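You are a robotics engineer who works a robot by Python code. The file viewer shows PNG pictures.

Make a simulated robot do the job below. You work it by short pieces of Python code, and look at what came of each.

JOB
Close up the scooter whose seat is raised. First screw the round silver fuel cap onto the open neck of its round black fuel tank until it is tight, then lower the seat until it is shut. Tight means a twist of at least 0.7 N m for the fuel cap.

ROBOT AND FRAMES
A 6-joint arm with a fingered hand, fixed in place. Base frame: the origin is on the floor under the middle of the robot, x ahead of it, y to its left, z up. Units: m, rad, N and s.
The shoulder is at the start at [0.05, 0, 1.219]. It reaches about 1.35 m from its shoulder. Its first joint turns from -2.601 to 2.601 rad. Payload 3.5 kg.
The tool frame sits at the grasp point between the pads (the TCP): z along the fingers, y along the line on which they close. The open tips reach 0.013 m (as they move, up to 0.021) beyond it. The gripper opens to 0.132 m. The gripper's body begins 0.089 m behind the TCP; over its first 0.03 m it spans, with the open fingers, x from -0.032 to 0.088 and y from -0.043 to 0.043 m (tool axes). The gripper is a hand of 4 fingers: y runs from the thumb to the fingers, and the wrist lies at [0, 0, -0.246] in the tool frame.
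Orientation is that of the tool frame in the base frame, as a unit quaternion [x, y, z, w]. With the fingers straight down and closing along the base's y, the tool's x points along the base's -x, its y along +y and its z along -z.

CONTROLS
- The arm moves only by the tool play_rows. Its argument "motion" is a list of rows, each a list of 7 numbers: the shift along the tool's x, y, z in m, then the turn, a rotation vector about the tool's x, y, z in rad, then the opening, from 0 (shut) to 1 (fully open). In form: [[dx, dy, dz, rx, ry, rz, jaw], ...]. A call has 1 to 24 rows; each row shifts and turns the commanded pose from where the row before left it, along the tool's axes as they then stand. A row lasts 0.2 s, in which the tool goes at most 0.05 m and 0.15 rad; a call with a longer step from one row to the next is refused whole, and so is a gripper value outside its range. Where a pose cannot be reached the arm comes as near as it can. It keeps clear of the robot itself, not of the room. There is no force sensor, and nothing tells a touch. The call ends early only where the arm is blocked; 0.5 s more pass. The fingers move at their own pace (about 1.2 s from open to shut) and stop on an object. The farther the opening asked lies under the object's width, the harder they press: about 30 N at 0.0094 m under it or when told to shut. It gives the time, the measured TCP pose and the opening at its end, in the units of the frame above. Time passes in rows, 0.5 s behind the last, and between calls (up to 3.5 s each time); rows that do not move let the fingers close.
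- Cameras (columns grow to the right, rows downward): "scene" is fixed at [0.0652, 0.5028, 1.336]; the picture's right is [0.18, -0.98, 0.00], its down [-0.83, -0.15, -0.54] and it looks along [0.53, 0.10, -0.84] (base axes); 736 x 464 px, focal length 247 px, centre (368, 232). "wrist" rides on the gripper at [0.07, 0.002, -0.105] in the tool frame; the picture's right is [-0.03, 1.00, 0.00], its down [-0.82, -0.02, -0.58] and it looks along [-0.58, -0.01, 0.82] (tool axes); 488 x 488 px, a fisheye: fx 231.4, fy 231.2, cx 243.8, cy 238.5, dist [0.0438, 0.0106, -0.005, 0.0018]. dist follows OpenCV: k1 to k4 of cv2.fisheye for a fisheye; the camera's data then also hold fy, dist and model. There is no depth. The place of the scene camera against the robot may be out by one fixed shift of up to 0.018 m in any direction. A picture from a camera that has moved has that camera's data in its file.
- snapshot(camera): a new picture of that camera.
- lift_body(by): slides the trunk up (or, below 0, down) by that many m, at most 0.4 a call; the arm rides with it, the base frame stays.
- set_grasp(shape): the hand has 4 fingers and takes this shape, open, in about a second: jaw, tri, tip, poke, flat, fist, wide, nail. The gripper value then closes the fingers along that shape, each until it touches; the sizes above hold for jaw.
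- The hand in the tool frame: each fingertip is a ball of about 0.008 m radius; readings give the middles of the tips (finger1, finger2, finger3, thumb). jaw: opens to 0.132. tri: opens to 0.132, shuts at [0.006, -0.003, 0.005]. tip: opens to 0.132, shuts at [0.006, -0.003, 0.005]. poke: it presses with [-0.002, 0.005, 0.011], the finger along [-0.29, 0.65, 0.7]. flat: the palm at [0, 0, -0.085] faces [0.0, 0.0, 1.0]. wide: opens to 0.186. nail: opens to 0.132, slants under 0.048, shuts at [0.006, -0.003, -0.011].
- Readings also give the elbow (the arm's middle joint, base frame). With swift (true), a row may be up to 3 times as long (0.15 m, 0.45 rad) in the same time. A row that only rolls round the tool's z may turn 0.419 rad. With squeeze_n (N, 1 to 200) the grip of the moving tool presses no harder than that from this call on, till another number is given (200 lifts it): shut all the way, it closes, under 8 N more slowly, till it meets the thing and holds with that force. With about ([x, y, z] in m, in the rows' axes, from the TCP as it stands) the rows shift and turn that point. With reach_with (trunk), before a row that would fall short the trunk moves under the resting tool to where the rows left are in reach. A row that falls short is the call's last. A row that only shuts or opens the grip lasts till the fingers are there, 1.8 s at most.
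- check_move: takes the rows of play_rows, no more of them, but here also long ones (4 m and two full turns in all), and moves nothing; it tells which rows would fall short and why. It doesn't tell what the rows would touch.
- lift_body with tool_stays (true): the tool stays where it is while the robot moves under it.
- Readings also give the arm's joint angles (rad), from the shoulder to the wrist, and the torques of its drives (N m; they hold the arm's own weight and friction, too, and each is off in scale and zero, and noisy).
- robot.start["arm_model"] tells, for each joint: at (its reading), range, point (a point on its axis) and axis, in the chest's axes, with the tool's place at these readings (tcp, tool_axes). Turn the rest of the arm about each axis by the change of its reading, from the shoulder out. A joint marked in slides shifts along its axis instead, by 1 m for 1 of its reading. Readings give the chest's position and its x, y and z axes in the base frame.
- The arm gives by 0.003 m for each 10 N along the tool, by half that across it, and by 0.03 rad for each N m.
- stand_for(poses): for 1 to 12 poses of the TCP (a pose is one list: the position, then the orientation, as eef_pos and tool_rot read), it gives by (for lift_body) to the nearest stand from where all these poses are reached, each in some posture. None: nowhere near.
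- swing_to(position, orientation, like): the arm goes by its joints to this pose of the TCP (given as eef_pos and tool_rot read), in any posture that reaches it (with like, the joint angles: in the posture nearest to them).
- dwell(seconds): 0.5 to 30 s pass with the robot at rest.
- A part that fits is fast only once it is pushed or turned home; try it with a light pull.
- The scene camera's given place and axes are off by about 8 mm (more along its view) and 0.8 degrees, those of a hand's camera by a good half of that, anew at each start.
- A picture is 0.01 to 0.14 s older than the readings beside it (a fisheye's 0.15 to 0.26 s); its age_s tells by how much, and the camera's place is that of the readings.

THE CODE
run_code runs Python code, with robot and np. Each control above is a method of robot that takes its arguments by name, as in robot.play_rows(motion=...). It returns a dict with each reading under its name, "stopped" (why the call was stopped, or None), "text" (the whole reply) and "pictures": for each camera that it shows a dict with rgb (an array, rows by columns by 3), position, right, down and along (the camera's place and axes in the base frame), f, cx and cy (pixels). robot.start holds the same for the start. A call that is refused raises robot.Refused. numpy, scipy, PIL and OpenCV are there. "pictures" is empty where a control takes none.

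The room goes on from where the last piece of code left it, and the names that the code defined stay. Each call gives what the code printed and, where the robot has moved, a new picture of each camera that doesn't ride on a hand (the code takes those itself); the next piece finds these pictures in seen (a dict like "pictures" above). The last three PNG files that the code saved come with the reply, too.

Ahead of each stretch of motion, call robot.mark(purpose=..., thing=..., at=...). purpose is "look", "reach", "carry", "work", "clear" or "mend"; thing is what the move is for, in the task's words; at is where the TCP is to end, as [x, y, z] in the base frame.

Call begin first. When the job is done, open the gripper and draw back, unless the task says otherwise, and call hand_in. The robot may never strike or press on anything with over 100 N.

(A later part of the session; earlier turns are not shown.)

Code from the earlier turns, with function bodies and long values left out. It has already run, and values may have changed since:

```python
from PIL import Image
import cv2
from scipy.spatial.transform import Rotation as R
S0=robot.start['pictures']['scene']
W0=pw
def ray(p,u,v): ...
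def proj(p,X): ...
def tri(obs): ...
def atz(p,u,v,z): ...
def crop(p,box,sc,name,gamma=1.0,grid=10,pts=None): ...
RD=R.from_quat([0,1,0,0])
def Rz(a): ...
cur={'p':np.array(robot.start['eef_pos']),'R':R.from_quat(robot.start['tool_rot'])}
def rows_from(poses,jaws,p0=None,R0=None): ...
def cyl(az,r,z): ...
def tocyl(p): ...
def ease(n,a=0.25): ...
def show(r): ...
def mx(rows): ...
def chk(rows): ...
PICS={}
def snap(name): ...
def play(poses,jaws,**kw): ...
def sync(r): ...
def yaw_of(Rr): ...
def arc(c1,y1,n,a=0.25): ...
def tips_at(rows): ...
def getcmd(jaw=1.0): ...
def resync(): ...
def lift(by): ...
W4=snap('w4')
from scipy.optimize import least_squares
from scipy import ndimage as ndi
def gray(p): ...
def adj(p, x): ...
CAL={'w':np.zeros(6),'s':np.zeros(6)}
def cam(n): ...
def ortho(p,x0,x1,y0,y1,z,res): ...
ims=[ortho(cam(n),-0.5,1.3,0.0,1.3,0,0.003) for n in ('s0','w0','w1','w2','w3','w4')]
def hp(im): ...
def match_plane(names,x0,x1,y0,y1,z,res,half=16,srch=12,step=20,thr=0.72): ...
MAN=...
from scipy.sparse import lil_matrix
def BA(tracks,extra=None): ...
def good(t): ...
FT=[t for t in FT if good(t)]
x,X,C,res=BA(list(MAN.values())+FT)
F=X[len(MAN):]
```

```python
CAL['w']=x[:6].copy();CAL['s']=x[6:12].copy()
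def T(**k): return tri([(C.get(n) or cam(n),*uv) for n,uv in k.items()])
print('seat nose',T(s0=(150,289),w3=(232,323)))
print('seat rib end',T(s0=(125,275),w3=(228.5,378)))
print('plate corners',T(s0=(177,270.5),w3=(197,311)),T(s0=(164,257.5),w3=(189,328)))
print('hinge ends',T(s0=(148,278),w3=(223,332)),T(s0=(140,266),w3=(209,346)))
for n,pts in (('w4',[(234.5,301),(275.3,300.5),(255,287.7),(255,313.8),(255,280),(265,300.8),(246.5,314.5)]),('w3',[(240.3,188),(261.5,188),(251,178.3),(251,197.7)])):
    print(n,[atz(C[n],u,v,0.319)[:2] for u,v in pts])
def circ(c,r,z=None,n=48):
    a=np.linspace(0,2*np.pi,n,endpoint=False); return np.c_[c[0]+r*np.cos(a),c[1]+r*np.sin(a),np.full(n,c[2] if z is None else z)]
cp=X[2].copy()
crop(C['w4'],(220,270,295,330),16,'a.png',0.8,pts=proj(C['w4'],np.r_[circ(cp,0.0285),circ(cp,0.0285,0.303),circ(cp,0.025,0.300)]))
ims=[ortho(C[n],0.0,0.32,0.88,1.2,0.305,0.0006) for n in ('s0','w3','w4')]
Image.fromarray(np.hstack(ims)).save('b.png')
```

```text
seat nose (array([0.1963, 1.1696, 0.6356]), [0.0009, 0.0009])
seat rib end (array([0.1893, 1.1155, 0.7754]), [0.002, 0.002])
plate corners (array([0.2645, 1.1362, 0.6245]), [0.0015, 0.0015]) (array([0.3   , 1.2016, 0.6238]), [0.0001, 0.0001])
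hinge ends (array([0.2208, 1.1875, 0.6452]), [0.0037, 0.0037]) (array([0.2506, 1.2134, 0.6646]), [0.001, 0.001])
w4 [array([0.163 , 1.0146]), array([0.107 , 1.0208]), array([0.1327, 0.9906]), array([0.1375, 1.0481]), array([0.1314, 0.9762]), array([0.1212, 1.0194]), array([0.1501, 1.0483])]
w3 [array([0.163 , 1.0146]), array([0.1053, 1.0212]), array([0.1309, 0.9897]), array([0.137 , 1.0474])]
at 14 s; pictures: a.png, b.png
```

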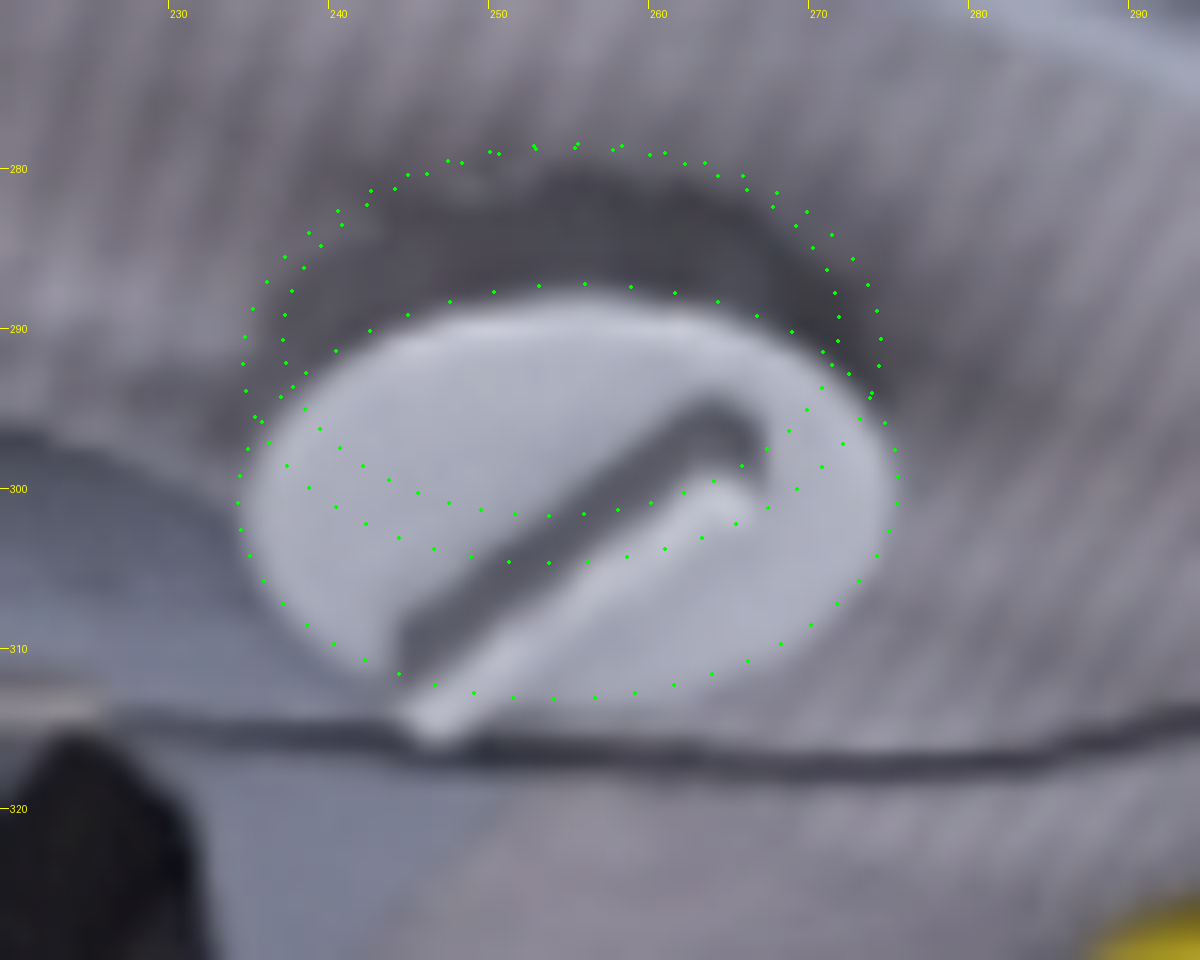

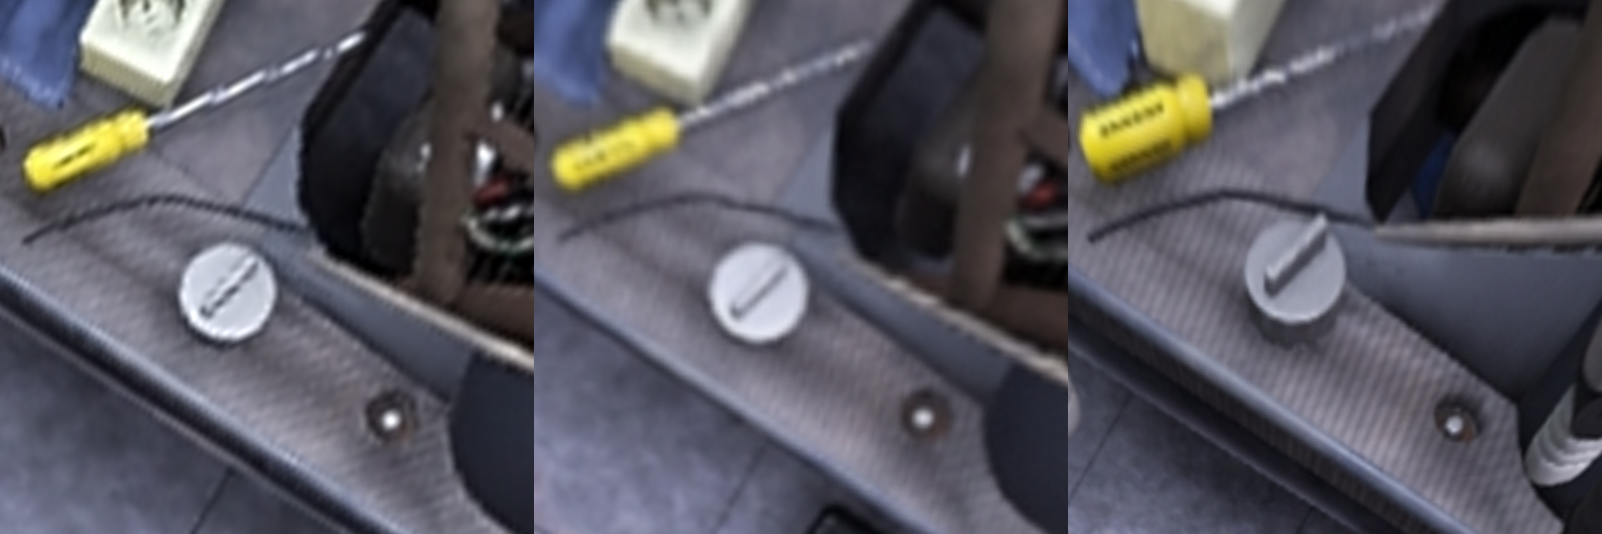

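```python
def line(p1,y1,n,a=0.3):
    p0=cur['p'].copy(); y0=yaw_of(cur['R']); y1=y0+(y1-y0+np.pi)%(2*np.pi)-np.pi
    return [(p0+(np.array(p1)-p0)*s,Rz(y0+(y1-y0)*s)*RD) for s in ease(n,a)]
def ok(ps,j=1.0):
    t=robot.check_move(motion=rows_from(ps,j))['text'].split('\nfingertips')[0]; print(mx(rows_from(ps,j)),t); return t.startswith('every row')
ps=line([0.135,1.018,cur['p'][2]],np.radians(57),7)
if ok(ps):
    play(ps,0.62); W5=snap('w5'); print(cur['last']['fingertips'])
    print(proj(cam('w5'),cp))
```

```text
(7, np.float64(0.0351), np.float64(0.092)) every row is in reach
{'stopped': None, 'time_s': 16.0, 'eef_pos': [0.1342, 1.0179, 0.4175], 'tool_rot': [-0.477, 0.879, -0.001, -0.001], 'width': 0.0811, 'joint angles': [-1.489, 0.0, 0.251, 0.29, 0.002, -1.573, -1.077], 'joint torques': [-0.13, 0.15, -0.11, 0.04, 0.09, 0.05, 0.02], 'chest position': [-0.0002, -0.0002, 0.6638]}
err [-0.0008 -0.0001 -0.0002] [-0.0027  0.0008 -0.0005]
[[0.0176, 0.0495, 0.0053], [-0.0175, 0.049, 0.0052], [-0.0175, -0.0483, 0.0047], [0.0178, -0.0489, 0.0057]]
[[241.78372932 171.46876075]]
at 16 s; pictures: scene, w5.png
```

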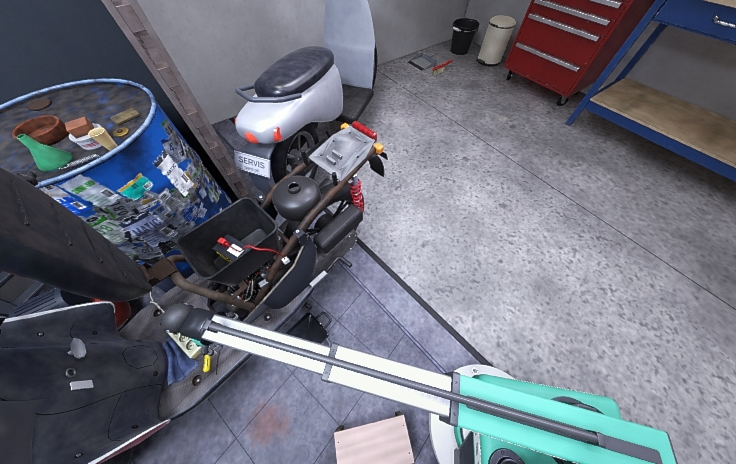

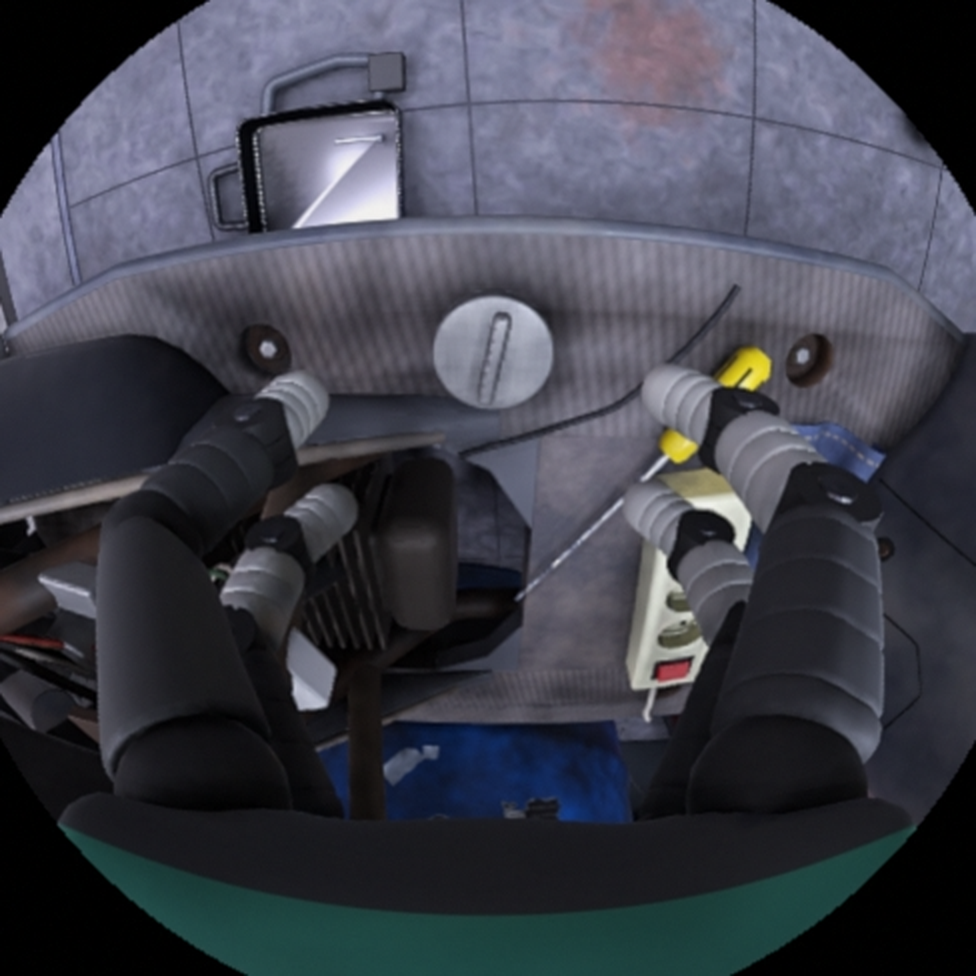

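```python
ST={}
def remember(n):
    r=cur['last']; ST[n]=(np.array(r['eef_pos']),R.from_quat(r['tool_rot']),np.array(r['fingertips']))
remember('w5')
def ball(p,c,r=0.008,n=24):
    d=c-np.array(p['position']); L=np.linalg.norm(d); d/=L; a=np.cross(d,[0.3,0.5,0.8]);a/=np.linalg.norm(a);b=np.cross(d,a)
    t=np.linspace(0,2*np.pi,n,endpoint=False); rr=r/np.sqrt(1-(r/L)**2)
    return proj(p,c+rr*(np.outer(np.cos(t),a)+np.outer(np.sin(t),b)))
def tipsw(n): p,Rr,f=ST[n]; return p+Rr.apply(f)
c5=cam('w5')
pts=np.vstack([ball(c5,t) for t in tipsw('w5')]+[proj(c5,circ(cp,0.028))])
crop(c5,(120,135,285,285),8,'a.png',0.8,pts=pts)
crop(c5,(270,135,425,285),8,'b.png',0.8,pts=pts)
```

```text
at 16 s; pictures: a.png, b.png
```

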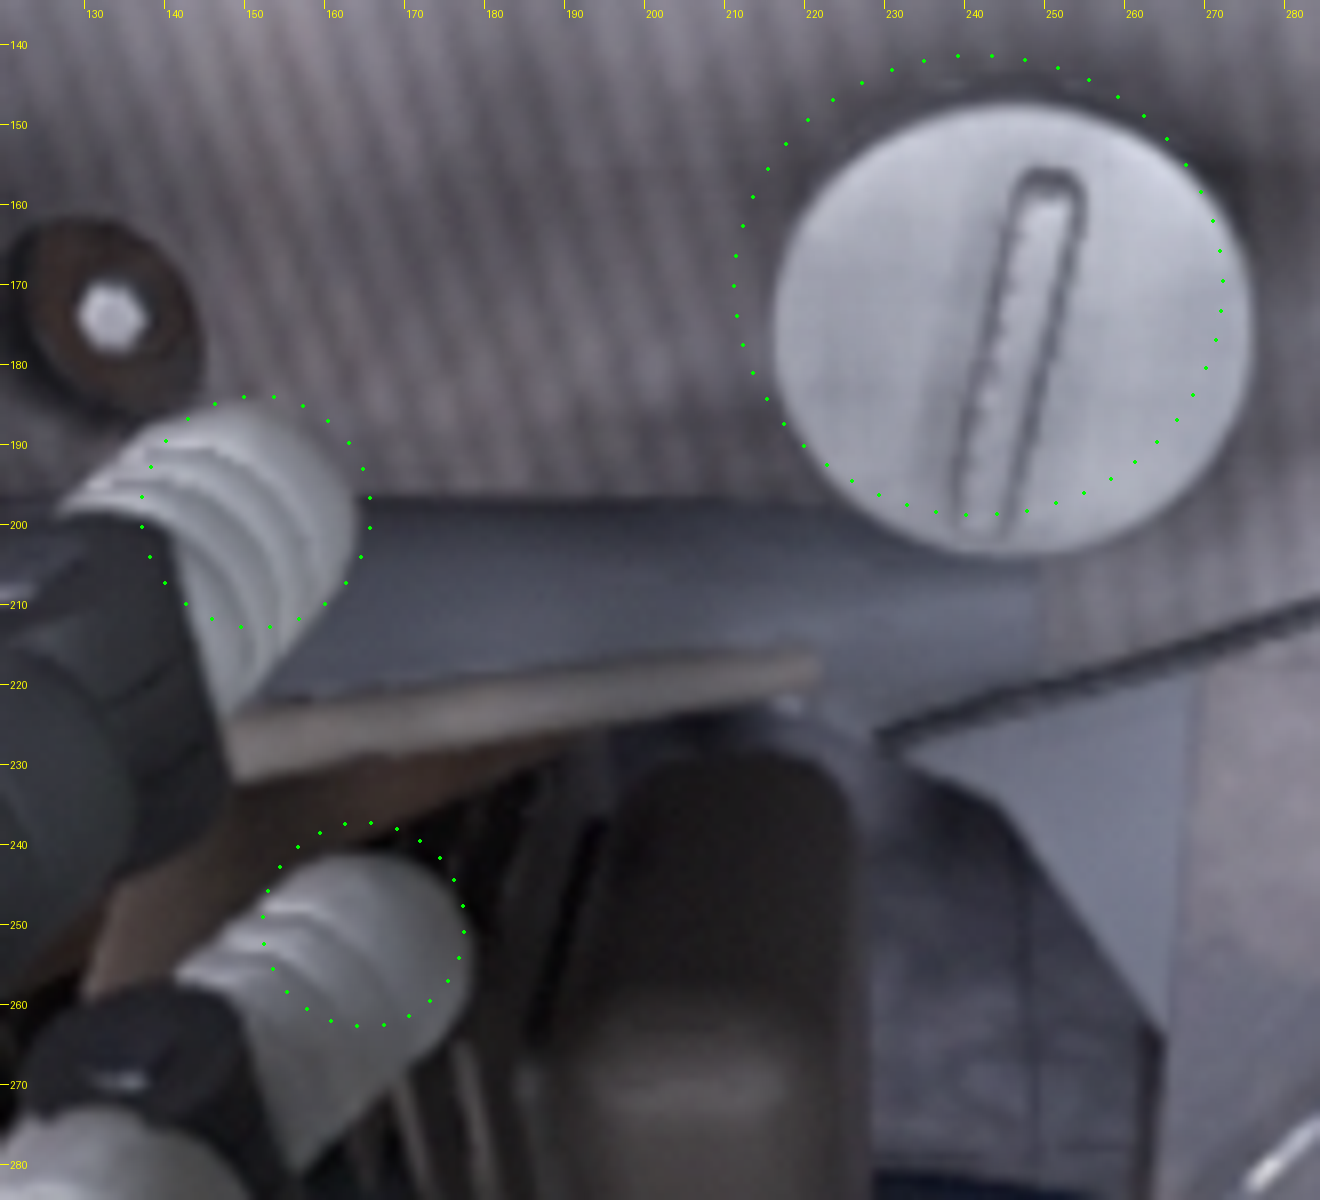

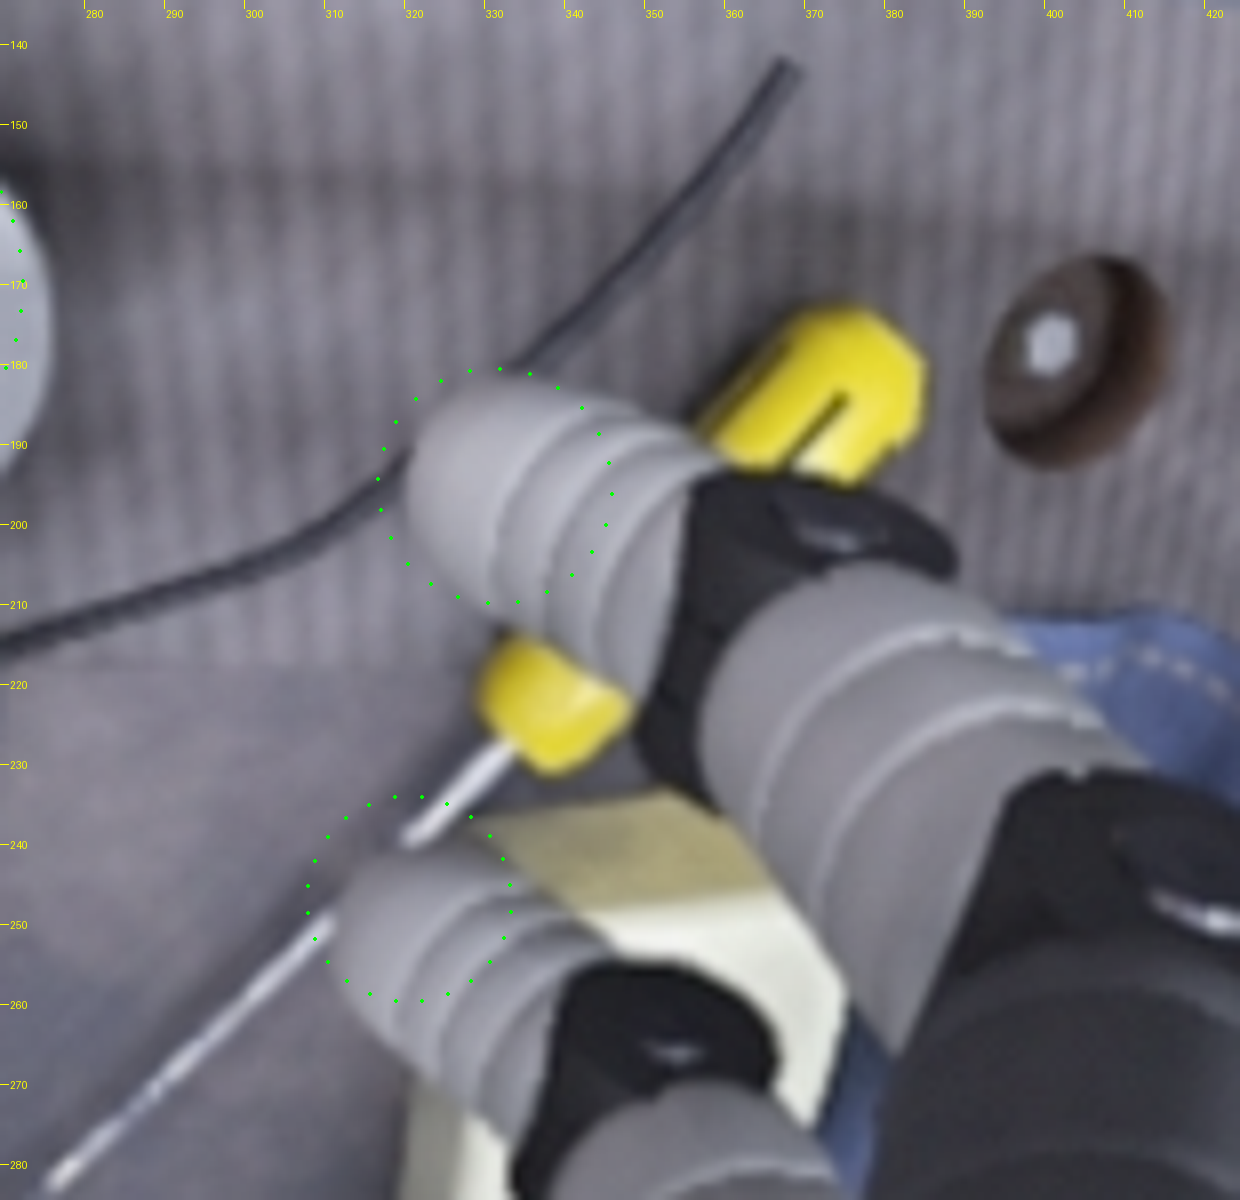

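```python
def camrays(p,uv):
    uv=np.atleast_2d(uv)
    if p.get('model')=='fisheye':
        x=(uv[:,0]-p['cx'])/p['f']; y=(uv[:,1]-p['cy'])/p['fy']; td=np.hypot(x,y); k=p['dist']; t=td.copy()
        for _ in range(12):
            t-=(t*(1+k[0]*t**2+k[1]*t**4+k[2]*t**6+k[3]*t**8)-td)/(1+3*k[0]*t**2+5*k[1]*t**4+7*k[2]*t**6+9*k[3]*t**8)
        c=np.c_[np.sin(t)*x/np.maximum(td,1e-9),np.sin(t)*y/np.maximum(td,1e-9),np.cos(t)]
    else:
        c=np.c_[(uv[:,0]-p['cx'])/p['f'],(uv[:,1]-p['cy'])/p['f'],np.ones(len(uv))]; c/=np.linalg.norm(c,axis=1)[:,None]
    return c
def BA2(tracks,tipobs,sv=(.0004,.0015)):
    names=sorted({n for t in tracks for n in t}|set(tipobs)); wn=[n for n in names if n[0]=='w']
    idx={n:np.array([i for i,t in enumerate(tracks) if n in t],int) for n in names}
    uvs={n:np.array([tracks[i][n] for i in idx[n]]).reshape(-1,2) for n in names}
    cr={n:camrays(PICS[n],uvs[n]) for n in names}; N=len(tracks)
    Xi=np.array([tri([(cam(n),*uv) for n,uv in t.items()])[0] for t in tracks])
    wt={n:1/np.sum((Xi[idx[n]]-PICS[n]['position'])**2,1) for n in names}
    def cams(x): return {n:(adj(adj(PICS[n],x[:6]),x[12+6*wn.index(n):18+6*wn.index(n)]) if n[0]=='w' else adj(PICS[n],x[6:12])) for n in names}
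    sig=np.r_[[.004]*3,[.007]*3,[.012]*3,[.012]*3,([sv[0]]*3+[sv[1]]*3)*len(wn)]
    def pts(C):
        A=np.zeros((N,3,3));b=np.zeros((N,3))
        for n in names:
            d=cr[n]@np.array([C[n]['right'],C[n]['down'],C[n]['along']]); M=(np.eye(3)-d[:,:,None]*d[:,None,:])*wt[n][:,None,None]
            A[idx[n]]+=M;b[idx[n]]+=M@C[n]['position']
        return np.linalg.solve(A,b[...,None])[...,0]
    def rob(r): return np.sign(r)*np.sqrt(2*(np.sqrt(1+r*r)-1))
    def f(x):
        C=cams(x);X=pts(C)
        out=[x/sig]+[rob(((proj(C[n],X[idx[n]])-uvs[n])/0.4).ravel()) for n in names if len(idx[n])]
        for n,(P,uv) in tipobs.items(): out.append(((proj(adj(PICS[n],x[:6]),P)-uv)/1.0).ravel())
        return np.concatenate(out)
    s=least_squares(f,np.r_[CAL['w'],CAL['s'],np.zeros(6*len(wn))],x_scale=sig)
    C=cams(s.x); cov=np.linalg.inv(s.jac.T@s.jac)
    print('mount',s.x[:6].round(4),'sd',np.sqrt(np.diag(cov))[:6].round(4),'scene',s.x[6:12].round(4)); print(s.x[12:].reshape(-1,6).round(4))
    return s.x,pts(C),C
MAN['boltA']['w5']=(133.5,174.2);MAN['boltB']['w5']=(400.8,177.5);MAN['cap']['w5']=(246.2,176.6)
MAN['wire']={'w5':(368,142.5),'w4':(334.5,301.2),'w3':(293.3,194.5),'w1':(447,83.7)}
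p5,R5,_=ST['w5']
TIP={'w5':(p5+R5.apply([[.018,-.0489,.005],[.018,.0489,.005],[-.018,-.0489,.005],[-.018,.0489,.005]]),np.array([(149.8,199.3),(334.3,196),(165.5,253.6),(323.8,252.8)]))}
FT=match_plane(['w5','w4','w3','w2','w1','w0','s0'],-0.6,2.2,-0.8,1.3,0,0.004,step=20); FT=[t for t in FT if good(t) and set(t)!={'w4','w5'}]
print(len(FT),{n:sum(n in t for t in FT) for n in PICS})
x,X,C=BA2(list(MAN.values())+FT,TIP)
for (k,t),v in zip(MAN.items(),X): print(k,v.round(4),{n:(proj(C[n],v)[0]-uv).round(1).tolist() for n,uv in t.items()})
F=X[len(MAN):]; print(np.median(F[F[:,0]>0.9,2]),np.median(F[F[:,0]<0.5,2]))
print(proj(C['w5'],TIP['w5'][0])-TIP['w5'][1])
```

```text
313 {'w1': 156, 's1': 0, 'w2': 116, 'w3': 33, 'w4': 16, 'w0': 280, 's0': 307, 'w5': 3}
mount [ 0.     -0.001   0.0035 -0.0022 -0.002  -0.001 ] sd [0.0003 0.0003 0.0007 0.0014 0.0013 0.0011] scene [-0.008   0.0114  0.0121 -0.0067  0.0076  0.0188]
[[ 0.     -0.      0.      0.0009  0.0021  0.0004]
 [-0.0003 -0.0001  0.0003 -0.0004 -0.0019  0.0006]
 [ 0.0003  0.0004 -0.0006 -0.      0.0011 -0.0022]
 [-0.0001  0.0001 -0.     -0.0004 -0.0017  0.0028]
 [ 0.0004  0.0002  0.0005 -0.003   0.0013  0.0013]
 [-0.0005 -0.0005 -0.0002  0.0024 -0.0014 -0.0024]]
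boltA [0.2384 0.9552 0.2909] {'s0': [0.3, -0.4], 'w1': [-0.2, -0.3], 'w2': [0.4, -0.0], 'w3': [-0.5, 0.1], 'w4': [0.4, -0.2], 'w5': [-0.1, 0.2]}
boltB [-0.0123  1.1231  0.2925] {'s0': [-0.2, -0.1], 'w1': [0.3, 0.3], 'w3': [-0.4, 0.8], 'w5': [-0.0, -0.5]}
cap [0.1368 1.0239 0.3125] {'s0': [-0.3, 0.1], 'w1': [-0.0, 0.2], 'w2': [0.7, 0.5], 'w3': [-0.3, 0.6], 'w4': [0.5, -0.3], 'w5': [-0.3, -0.1]}
boltL [0.4925 0.8418 0.5726] {'s0': [-0.7, -0.1], 'w1': [-1.4, -0.4], 'w2': [0.7, 0.0], 'w3': [0.1, 0.2]}
neck [0.6382 0.8836 0.6443] {'s0': [-0.0, -0.0], 'w1': [-0.0, -0.0]}
wire [0.0153 1.0608 0.301 ] {'w5': [0.0, -0.3], 'w4': [-0.6, 0.0], 'w3': [0.6, 0.2], 'w1': [0.6, 0.4]}
-0.005009487886563185 -5.1237974300390675e-05
[[ 1.8669846   2.7079492 ]
 [ 2.09709162  2.20456684]
 [ 0.02054004  0.99646591]
 [ 1.40469641 -0.91908565]]
at 16 s; pictures: none, as the robot has not moved
```

```python
CAL['w']=x[:6].copy();CAL['s']=x[6:12].copy(); cp=X[2].copy()
robot.mark(purpose='reach',thing='fuel cap',at=[0.137,1.024,0.313])
lift(-0.072); W6=snap('w6'); remember('w6'); c6=cam('w6')
pts=np.vstack([ball(c6,t) for t in tipsw('w6')]+[proj(c6,circ(cp,0.028))])
crop(c6,(130,150,360,290),6,'a.png',0.8,pts=pts); print(ST['w6'][2])
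```

```text
{'stopped': None, 'time_s': 17.4, 'eef_pos': [0.1339, 1.0181, 0.3451], 'tool_rot': [-0.477, 0.879, 0.0, -0.001], 'width': 0.0812, 'joint angles': [-1.489, 0.0, 0.251, 0.29, 0.002, -1.571, -1.079], 'joint torques': [0.04, 0.13, 0.2, 0.06, 0.0, -0.03, -0.02], 'chest position': [0.0006, -0.0016, 0.5928]}
cmd [0.1348 1.0176 0.3462]
[[ 0.0176  0.0495  0.0053]
 [-0.0175  0.049   0.0052]
 [-0.0175 -0.0483  0.0047]
 [ 0.0174 -0.0485  0.0054]]
at 17 s; pictures: scene, w6.png, a.png
```

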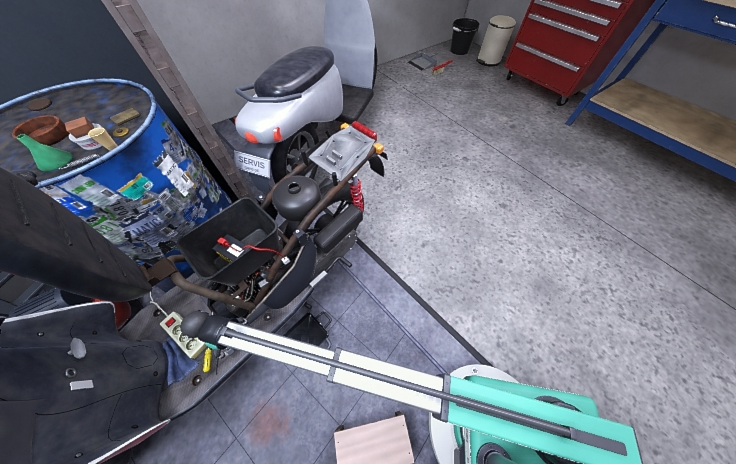

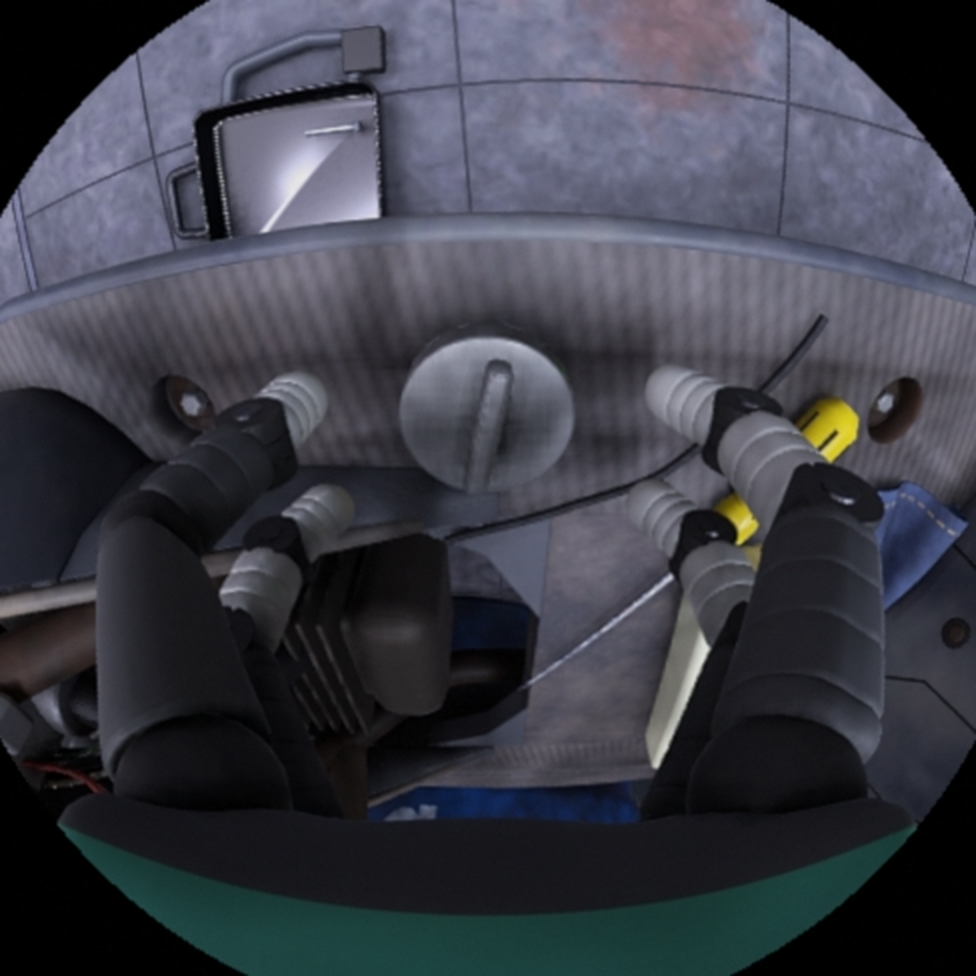

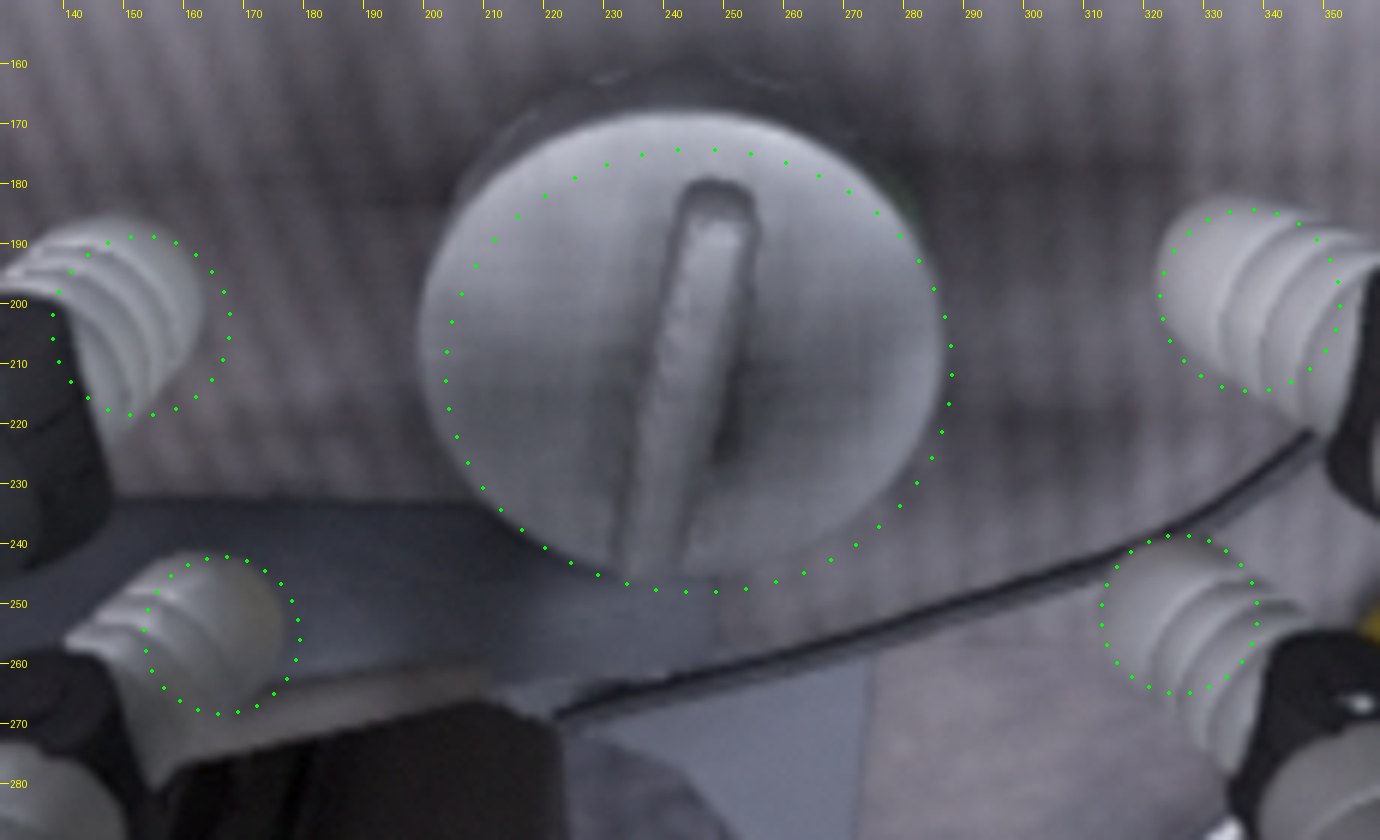

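```python
r=robot.snapshot(camera='wrist'); print(r['text']); W7=r['pictures']['wrist']; PICS['w7']=W7
print({k:v for k,v in W7.items() if k in('position','right','down','along','age_s')}); print({k:v for k,v in W6.items() if k in('position','right','down','along','age_s')})
g6,g7=gray(W6),gray(W7)
print(cv2.phaseCorrelate(g6[150:260,190:300],g7[150:260,190:300],cv2.createHanningWindow((110,110),cv2.CV_32F)))
def edge_pts(p,c,r,span=7,n=72,sign=-1,sig=0.8):
    g=ndi.gaussian_filter(gray(p),sig); uv=proj(p,circ(c,r,n=n)); c2=uv.mean(0); out=[];st=[]
    for q in uv:
        d=(q-c2)/np.linalg.norm(q-c2); s=np.arange(-span,span,0.1); P=q+np.outer(s,d)
        v=ndi.map_coordinates(g,[P[:,1],P[:,0]],order=3); dv=sign*np.gradient(v)*10; i=dv.argmax(); out.append(P[i]); st.append(dv[i])
    return np.array(out),np.array(st)
def fitc(p,uv,z):
    P=np.array([atz(p,u,v,z)[:2] for u,v in uv])
    s=least_squares(lambda a:np.linalg.norm(P-a[:2],axis=1)-a[2],np.r_[P.mean(0),0.028],loss='cauchy',f_scale=0.0003); return s.x.round(4),np.median(abs(s.fun)).round(5)
E={}
for n,c_ in (('w3',cp),('w4',cp),('w5',cp),('w6',cp-[.001,.003,0]),('w7',cp-[.001,.003,0])):
    uv,st=edge_pts(cam(n),c_,0.0285,span=4); E[n]=uv[st>2.5]
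    print(n,len(E[n]),[fitc(cam(n),E[n],z)[0].tolist() for z in (0.310,0.315,0.320)],fitc(cam(n),E[n],0.315)[1])
```

```text
taken
{'position': array([0.0945, 0.9603, 0.4492]), 'right': array([-8.238e-01,  5.668e-01, -2.000e-04]), 'down': array([0.4632, 0.6734, 0.5763]), 'along': array([ 0.3268,  0.4747, -0.8173]), 'age_s': 0.218}
{'position': array([0.0945, 0.9603, 0.4492]), 'right': array([-8.238e-01,  5.668e-01, -2.000e-04]), 'down': array([0.4632, 0.6734, 0.5763]), 'along': array([ 0.3268,  0.4747, -0.8173]), 'age_s': 0.218}
((0.008432961733134903, 0.027405983313705917), 0.94130257235633)
w3 72 [[0.1356, 1.0235, 0.0282], [0.1354, 1.0213, 0.0279], [0.1353, 1.0192, 0.0277]] 0.00012
w4 72 [[0.1383, 1.0274, 0.029], [0.1379, 1.0211, 0.0282], [0.1375, 1.0149, 0.0276]] 0.00025
w5 72 [[0.1374, 1.0268, 0.0285], [0.1364, 1.0253, 0.0279], [0.1354, 1.0237, 0.0272]] 9e-05
w6 70 [[0.1375, 1.021, 0.0292], [0.136, 1.0189, 0.0281], [0.1344, 1.0166, 0.027]] 0.0001
w7 70 [[0.1375, 1.021, 0.0292], [0.136, 1.0189, 0.0281], [0.1344, 1.0167, 0.0271]] 9e-05
at 17 s; pictures: none, as the robot has not moved
```

```python
def BA2(tracks,tipobs,sv=(.0007,.002),loose=()):
    names=sorted({n for t in tracks for n in t}|set(tipobs)); wn=[n for n in names if n[0]=='w']
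    idx={n:np.array([i for i,t in enumerate(tracks) if n in t],int) for n in names}
    uvs={n:np.array([tracks[i][n] for i in idx[n]]).reshape(-1,2) for n in names}
    cr={n:camrays(PICS[n],uvs[n]) for n in names}; N=len(tracks)
    Xi=np.array([tri([(cam(n),*uv) for n,uv in t.items()])[0] for t in tracks])
    wt={n:1/np.sum((Xi[idx[n]]-PICS[n]['position'])**2,1) for n in names}
    def cams(x): return {n:(adj(adj(PICS[n],x[:6]),x[12+6*wn.index(n):18+6*wn.index(n)]) if n[0]=='w' else adj(PICS[n],x[6:12])) for n in names}
    sig=np.r_[[.004]*3,[.007]*3,[.012]*3,[.012]*3,np.concatenate([[.005]*3+[.01]*3 if n in loose else [sv[0]]*3+[sv[1]]*3 for n in wn])]
    def pts(C):
        A=np.zeros((N,3,3));b=np.zeros((N,3))
        for n in names:
            d=cr[n]@np.array([C[n]['right'],C[n]['down'],C[n]['along']]); M=(np.eye(3)-d[:,:,None]*d[:,None,:])*wt[n][:,None,None]
            A[idx[n]]+=M;b[idx[n]]+=M@C[n]['position']
        return np.linalg.solve(A,b[...,None])[...,0]
    def rob(r): return np.sign(r)*np.sqrt(2*(np.sqrt(1+r*r)-1))
    def f(x):
        C=cams(x);X=pts(C)
        out=[x/sig]+[rob(((proj(C[n],X[idx[n]])-uvs[n])/0.4).ravel()) for n in names if len(idx[n])]
        for n,(P,uv) in tipobs.items(): out.append(((proj(adj(PICS[n],x[:6]),P)-uv)/1.0).ravel())
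        return np.concatenate(out)
    s=least_squares(f,np.r_[CAL['w'],CAL['s'],np.zeros(6*len(wn))],x_scale=sig)
    C=cams(s.x); cov=np.linalg.inv(s.jac.T@s.jac)
    print('mount',s.x[:6].round(4),'sd',np.sqrt(np.diag(cov))[:6].round(4),'scene',s.x[6:12].round(4))
    for n,v in zip(wn,s.x[12:].reshape(-1,6).round(4)): print(n,v)
    return s.x,pts(C),C
for n in ('w3','w4','w5','w6'):
    a,_=fitc(cam(n),E[n],0.315); MAN['cap'][n]=tuple(proj(cam(n),[a[0],a[1],0.315])[0])
MAN['boltA']['w6']=(96.3,202);MAN['boltB']['w6']=(442.3,202);MAN['wire']['w6']=(411.3,157.5)
p6,R6,_=ST['w6']
for n in ('w0','w1','w2','w3','w4','w5','w6'): pass
print('cam in tool',R6.inv().apply(W6['position']-p6),R5.inv().apply(W5['position']-p5))
TIP={'w6':(p6+R6.apply([[.018,-.0489,.005],[.018,.0489,.005],[-.018,-.0489,.005],[-.018,.0489,.005]]),np.array([(148.7,199.5),(337,196.5),(164,254),(326,252.5)]))}
FT=match_plane(['w6','w5','w4','w3','w2','w1','w0','s0'],-0.6,2.2,-0.8,1.3,0,0.004,step=20); FT=[t for t in FT if good(t) and not set(t)<={'w4','w5','w6'}]
print(len(FT),{n:sum(n in t for t in FT) for n in PICS})
x,X,C=BA2(list(MAN.values())+FT,TIP,loose=('w5','w3','w1'))
for (k,t),v in zip(MAN.items(),X): print(k,v.round(4),{n:(proj(C[n],v)[0]-uv).round(1).tolist() for n,uv in t.items()})
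F=X[len(MAN):]; print(np.median(F[F[:,0]>0.9,2]),np.median(F[F[:,0]<0.5,2]))
print(proj(adj(W6,x[:6]),TIP['w6'][0])-TIP['w6'][1])
print([fitc(adj(W6,x[:6]),E['w6'],z)[0].tolist() for z in (0.312,0.315,0.318)])
```

```text
cam in tool [ 0.07011751  0.001631   -0.10397541] [ 0.06901597  0.00234881 -0.10481517]
311 {'w1': 153, 's1': 0, 'w2': 115, 'w3': 31, 'w4': 13, 'w0': 281, 's0': 307, 'w5': 3, 'w6': 2, 'w7': 0}
mount [ 0.0003  0.0009  0.0055  0.0037  0.0016 -0.0027] sd [0.0004 0.0004 0.0007 0.0022 0.0019 0.0016] scene [-0.0066  0.0076  0.0151 -0.0108  0.007   0.0161]
w0 [ 0.0001 -0.0002  0.0005  0.0004  0.0004 -0.    ]
w1 [-0.0019 -0.001   0.0014 -0.0011 -0.003   0.0014]
w2 [ 0.0002  0.0005 -0.0009  0.0005 -0.0003 -0.0017]
w3 [-0.0024  0.0001 -0.0011 -0.0003 -0.0021  0.0054]
w4 [ 0.0001 -0.0001  0.0001 -0.0002  0.0008  0.0016]
w5 [-0.004  -0.0043 -0.0024  0.0012  0.0054 -0.0087]
w6 [-0.0001 -0.0001  0.0004 -0.0004 -0.0006  0.0006]
boltA [0.2369 0.9536 0.2913] {'s0': [-0.1, -0.2], 'w1': [0.1, -0.2], 'w2': [0.1, -0.0], 'w3': [-0.1, 0.2], 'w4': [-0.1, -0.2], 'w5': [0.3, -0.1], 'w6': [-0.1, 0.1]}
boltB [-0.0125  1.1173  0.2946] {'s0': [0.2, -0.0], 'w1': [0.1, -0.1], 'w3': [-0.2, 0.1], 'w5': [0.0, 0.3], 'w6': [0.0, -0.3]}
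cap [0.1362 1.0205 0.3146] {'s0': [-0.5, 0.1], 'w1': [0.1, 0.1], 'w2': [0.4, 0.3], 'w3': [-0.1, 0.2], 'w4': [-0.0, -0.1], 'w5': [-0.2, 0.0], 'w6': [0.1, -0.2]}
boltL [0.4923 0.8416 0.5722] {'s0': [-1.1, -0.2], 'w1': [-1.0, -0.2], 'w2': [0.4, -0.1], 'w3': [-0.0, -0.0]}
neck [0.6382 0.8827 0.6426] {'s0': [-0.1, -0.0], 'w1': [-0.0, -0.0]}
wire [0.0154 1.0552 0.3029] {'w5': [0.0, -0.3], 'w4': [-0.1, 0.1], 'w3': [0.6, -0.7], 'w1': [0.3, -0.1], 'w6': [-0.1, 0.5]}
-0.0037156742382141016 0.0010007309122292295
[[ 0.55519177  0.90314414]
 [ 0.13142267  0.02833444]
 [-0.58130539  0.16553141]
 [-0.30026809 -1.13262628]]
[[0.137, 1.0217, 0.0285], [0.136, 1.0204, 0.0279], [0.1351, 1.0191, 0.0272]]
at 17 s; pictures: none, as the robot has not moved
```

```python
CAL['w']=x[:6].copy();CAL['s']=x[6:12].copy(); cp=X[2].copy()
robot.mark(purpose='reach',thing='fuel cap',at=[0.136,1.0205,0.315])
ps=[(np.array([0.1363,1.0204,cur['p'][2]]),Rz(np.radians(57))*RD)]
if ok(ps,0.62):
    play(ps,0.62)
    lift(-0.0305)
    snap('w8'); remember('w8'); c8=cam('w8')
    pts=np.vstack([ball(c8,t) for t in tipsw('w8')]+[proj(c8,circ(cp,0.028))])
    crop(c8,(130,150,360,290),6,'a.png',0.8,pts=pts); print(ST['w8'][2])
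```

```text
(1, np.float64(0.0032), np.float64(0.0001)) every row is in reach
{'stopped': None, 'time_s': 17.8, 'eef_pos': [0.1365, 1.0209, 0.3456], 'tool_rot': [-0.477, 0.879, 0.0, -0.001], 'width': 0.0812, 'joint angles': [-1.485, 0.0, 0.253, 0.291, 0.002, -1.571, -1.08], 'joint torques': [0.22, 0.16, -0.39, -0.22, 0.02, -0.07, -0.04], 'chest position': [0.0006, -0.0016, 0.5928]}
err [ 0.0002  0.0005 -0.0006] [-0.001   0.0018 -0.0005]
{'stopped': None, 'time_s': 18.8, 'eef_pos': [0.1366, 1.0207, 0.3157], 'tool_rot': [-0.477, 0.879, -0.001, -0.001], 'width': 0.0812, 'joint angles': [-1.485, 0.0, 0.253, 0.291, 0.002, -1.571, -1.079], 'joint torques': [0.6, 0.11, 0.61, 0.69, 0.0, 0.07, -0.03], 'chest position': [-0.0001, -0.0002, 0.5615]}
cmd [0.1366 1.0203 0.3152]
[[ 0.0176  0.0495  0.0053]
 [-0.0175  0.049   0.0052]
 [-0.0175 -0.0483  0.0047]
 [ 0.0174 -0.0485  0.0054]]
at 19 s; pictures: scene, w8.png, a.png
```

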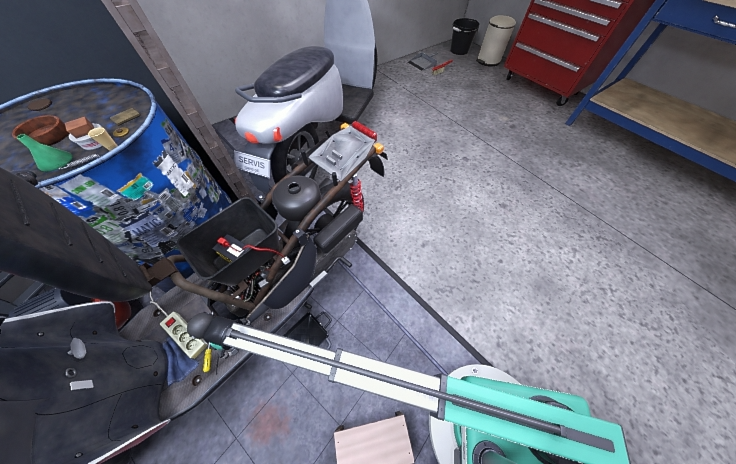

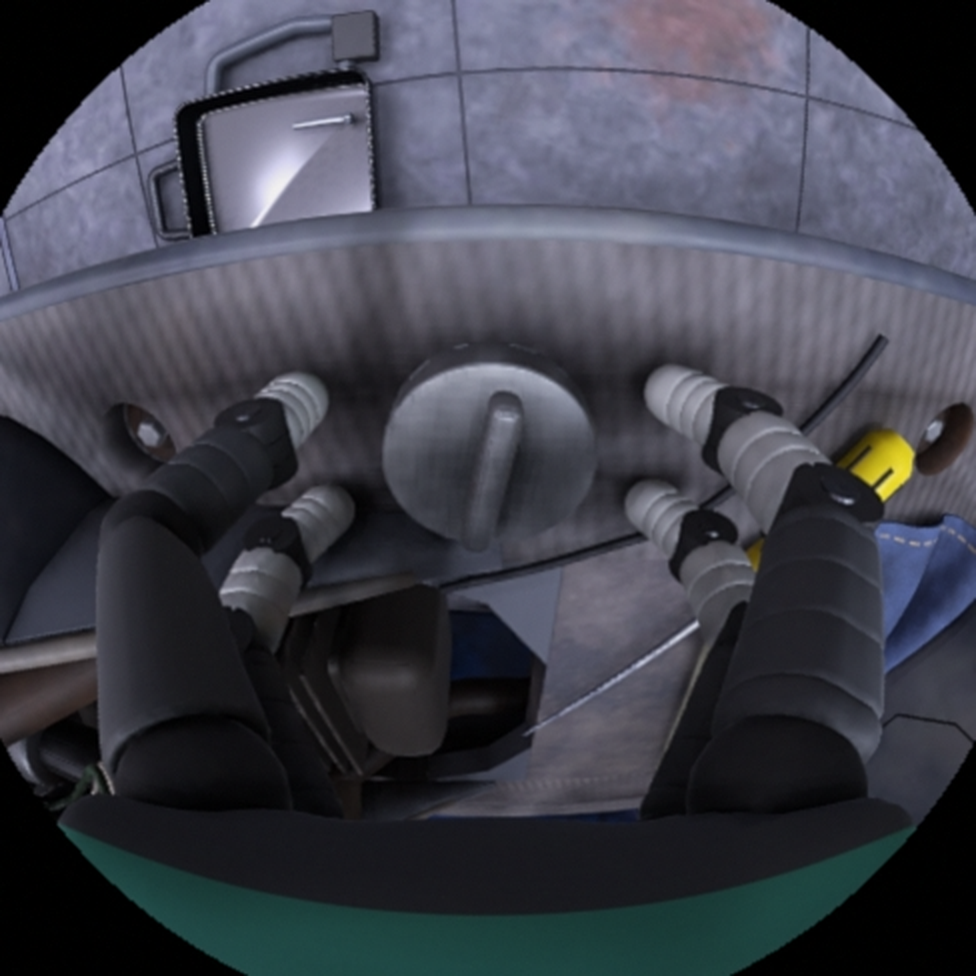

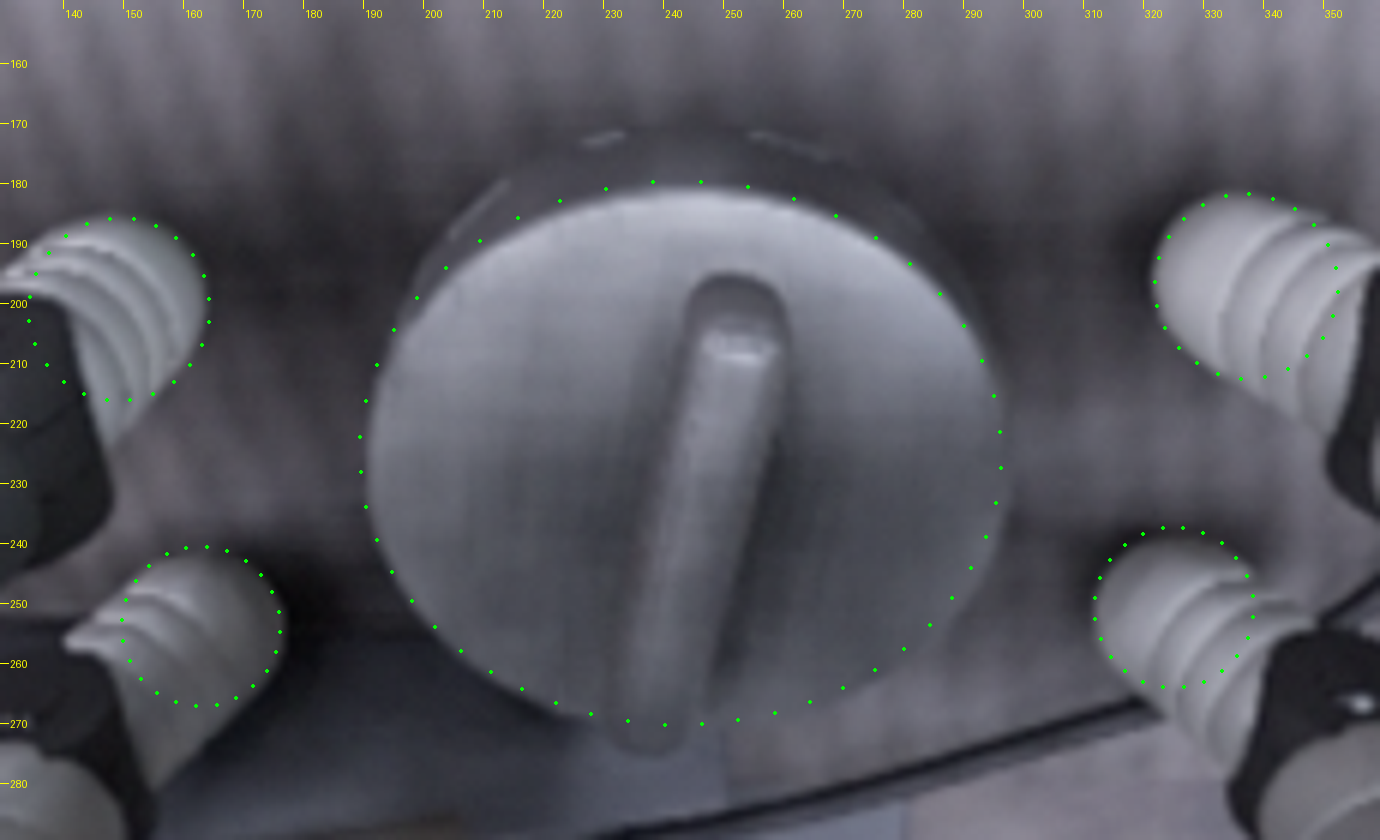

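```python
r=play([(cur['p'].copy(),cur['R'])],0.0); print(r['fingertips'])
snap('w9'); remember('w9'); c9=cam('w9')
pts=np.vstack([ball(c9,t) for t in tipsw('w9')]+[proj(c9,circ(cp,0.028))])
crop(c9,(130,150,360,290),6,'a.png',0.8,pts=pts)
```

```text
{'stopped': None, 'time_s': 21.1, 'eef_pos': [0.1368, 1.0208, 0.3158], 'tool_rot': [-0.477, 0.879, -0.001, -0.001], 'width': 0.0386, 'joint angles': [-1.485, 0.0, 0.253, 0.291, 0.002, -1.571, -1.08], 'joint torques': [0.02, 0.15, -0.04, -0.02, 0.01, -0.03, -0.02], 'chest position': [-0.0001, -0.0002, 0.5616]}
err [0.0002 0.0005 0.0007] [-0.0027  0.0008 -0.0005]
[[0.0176, 0.0274, 0.0053], [-0.0182, 0.0251, 0.0046], [-0.0184, -0.0251, 0.0049], [0.0188, -0.026, 0.0056]]
at 21 s; pictures: scene, w9.png, a.png
```

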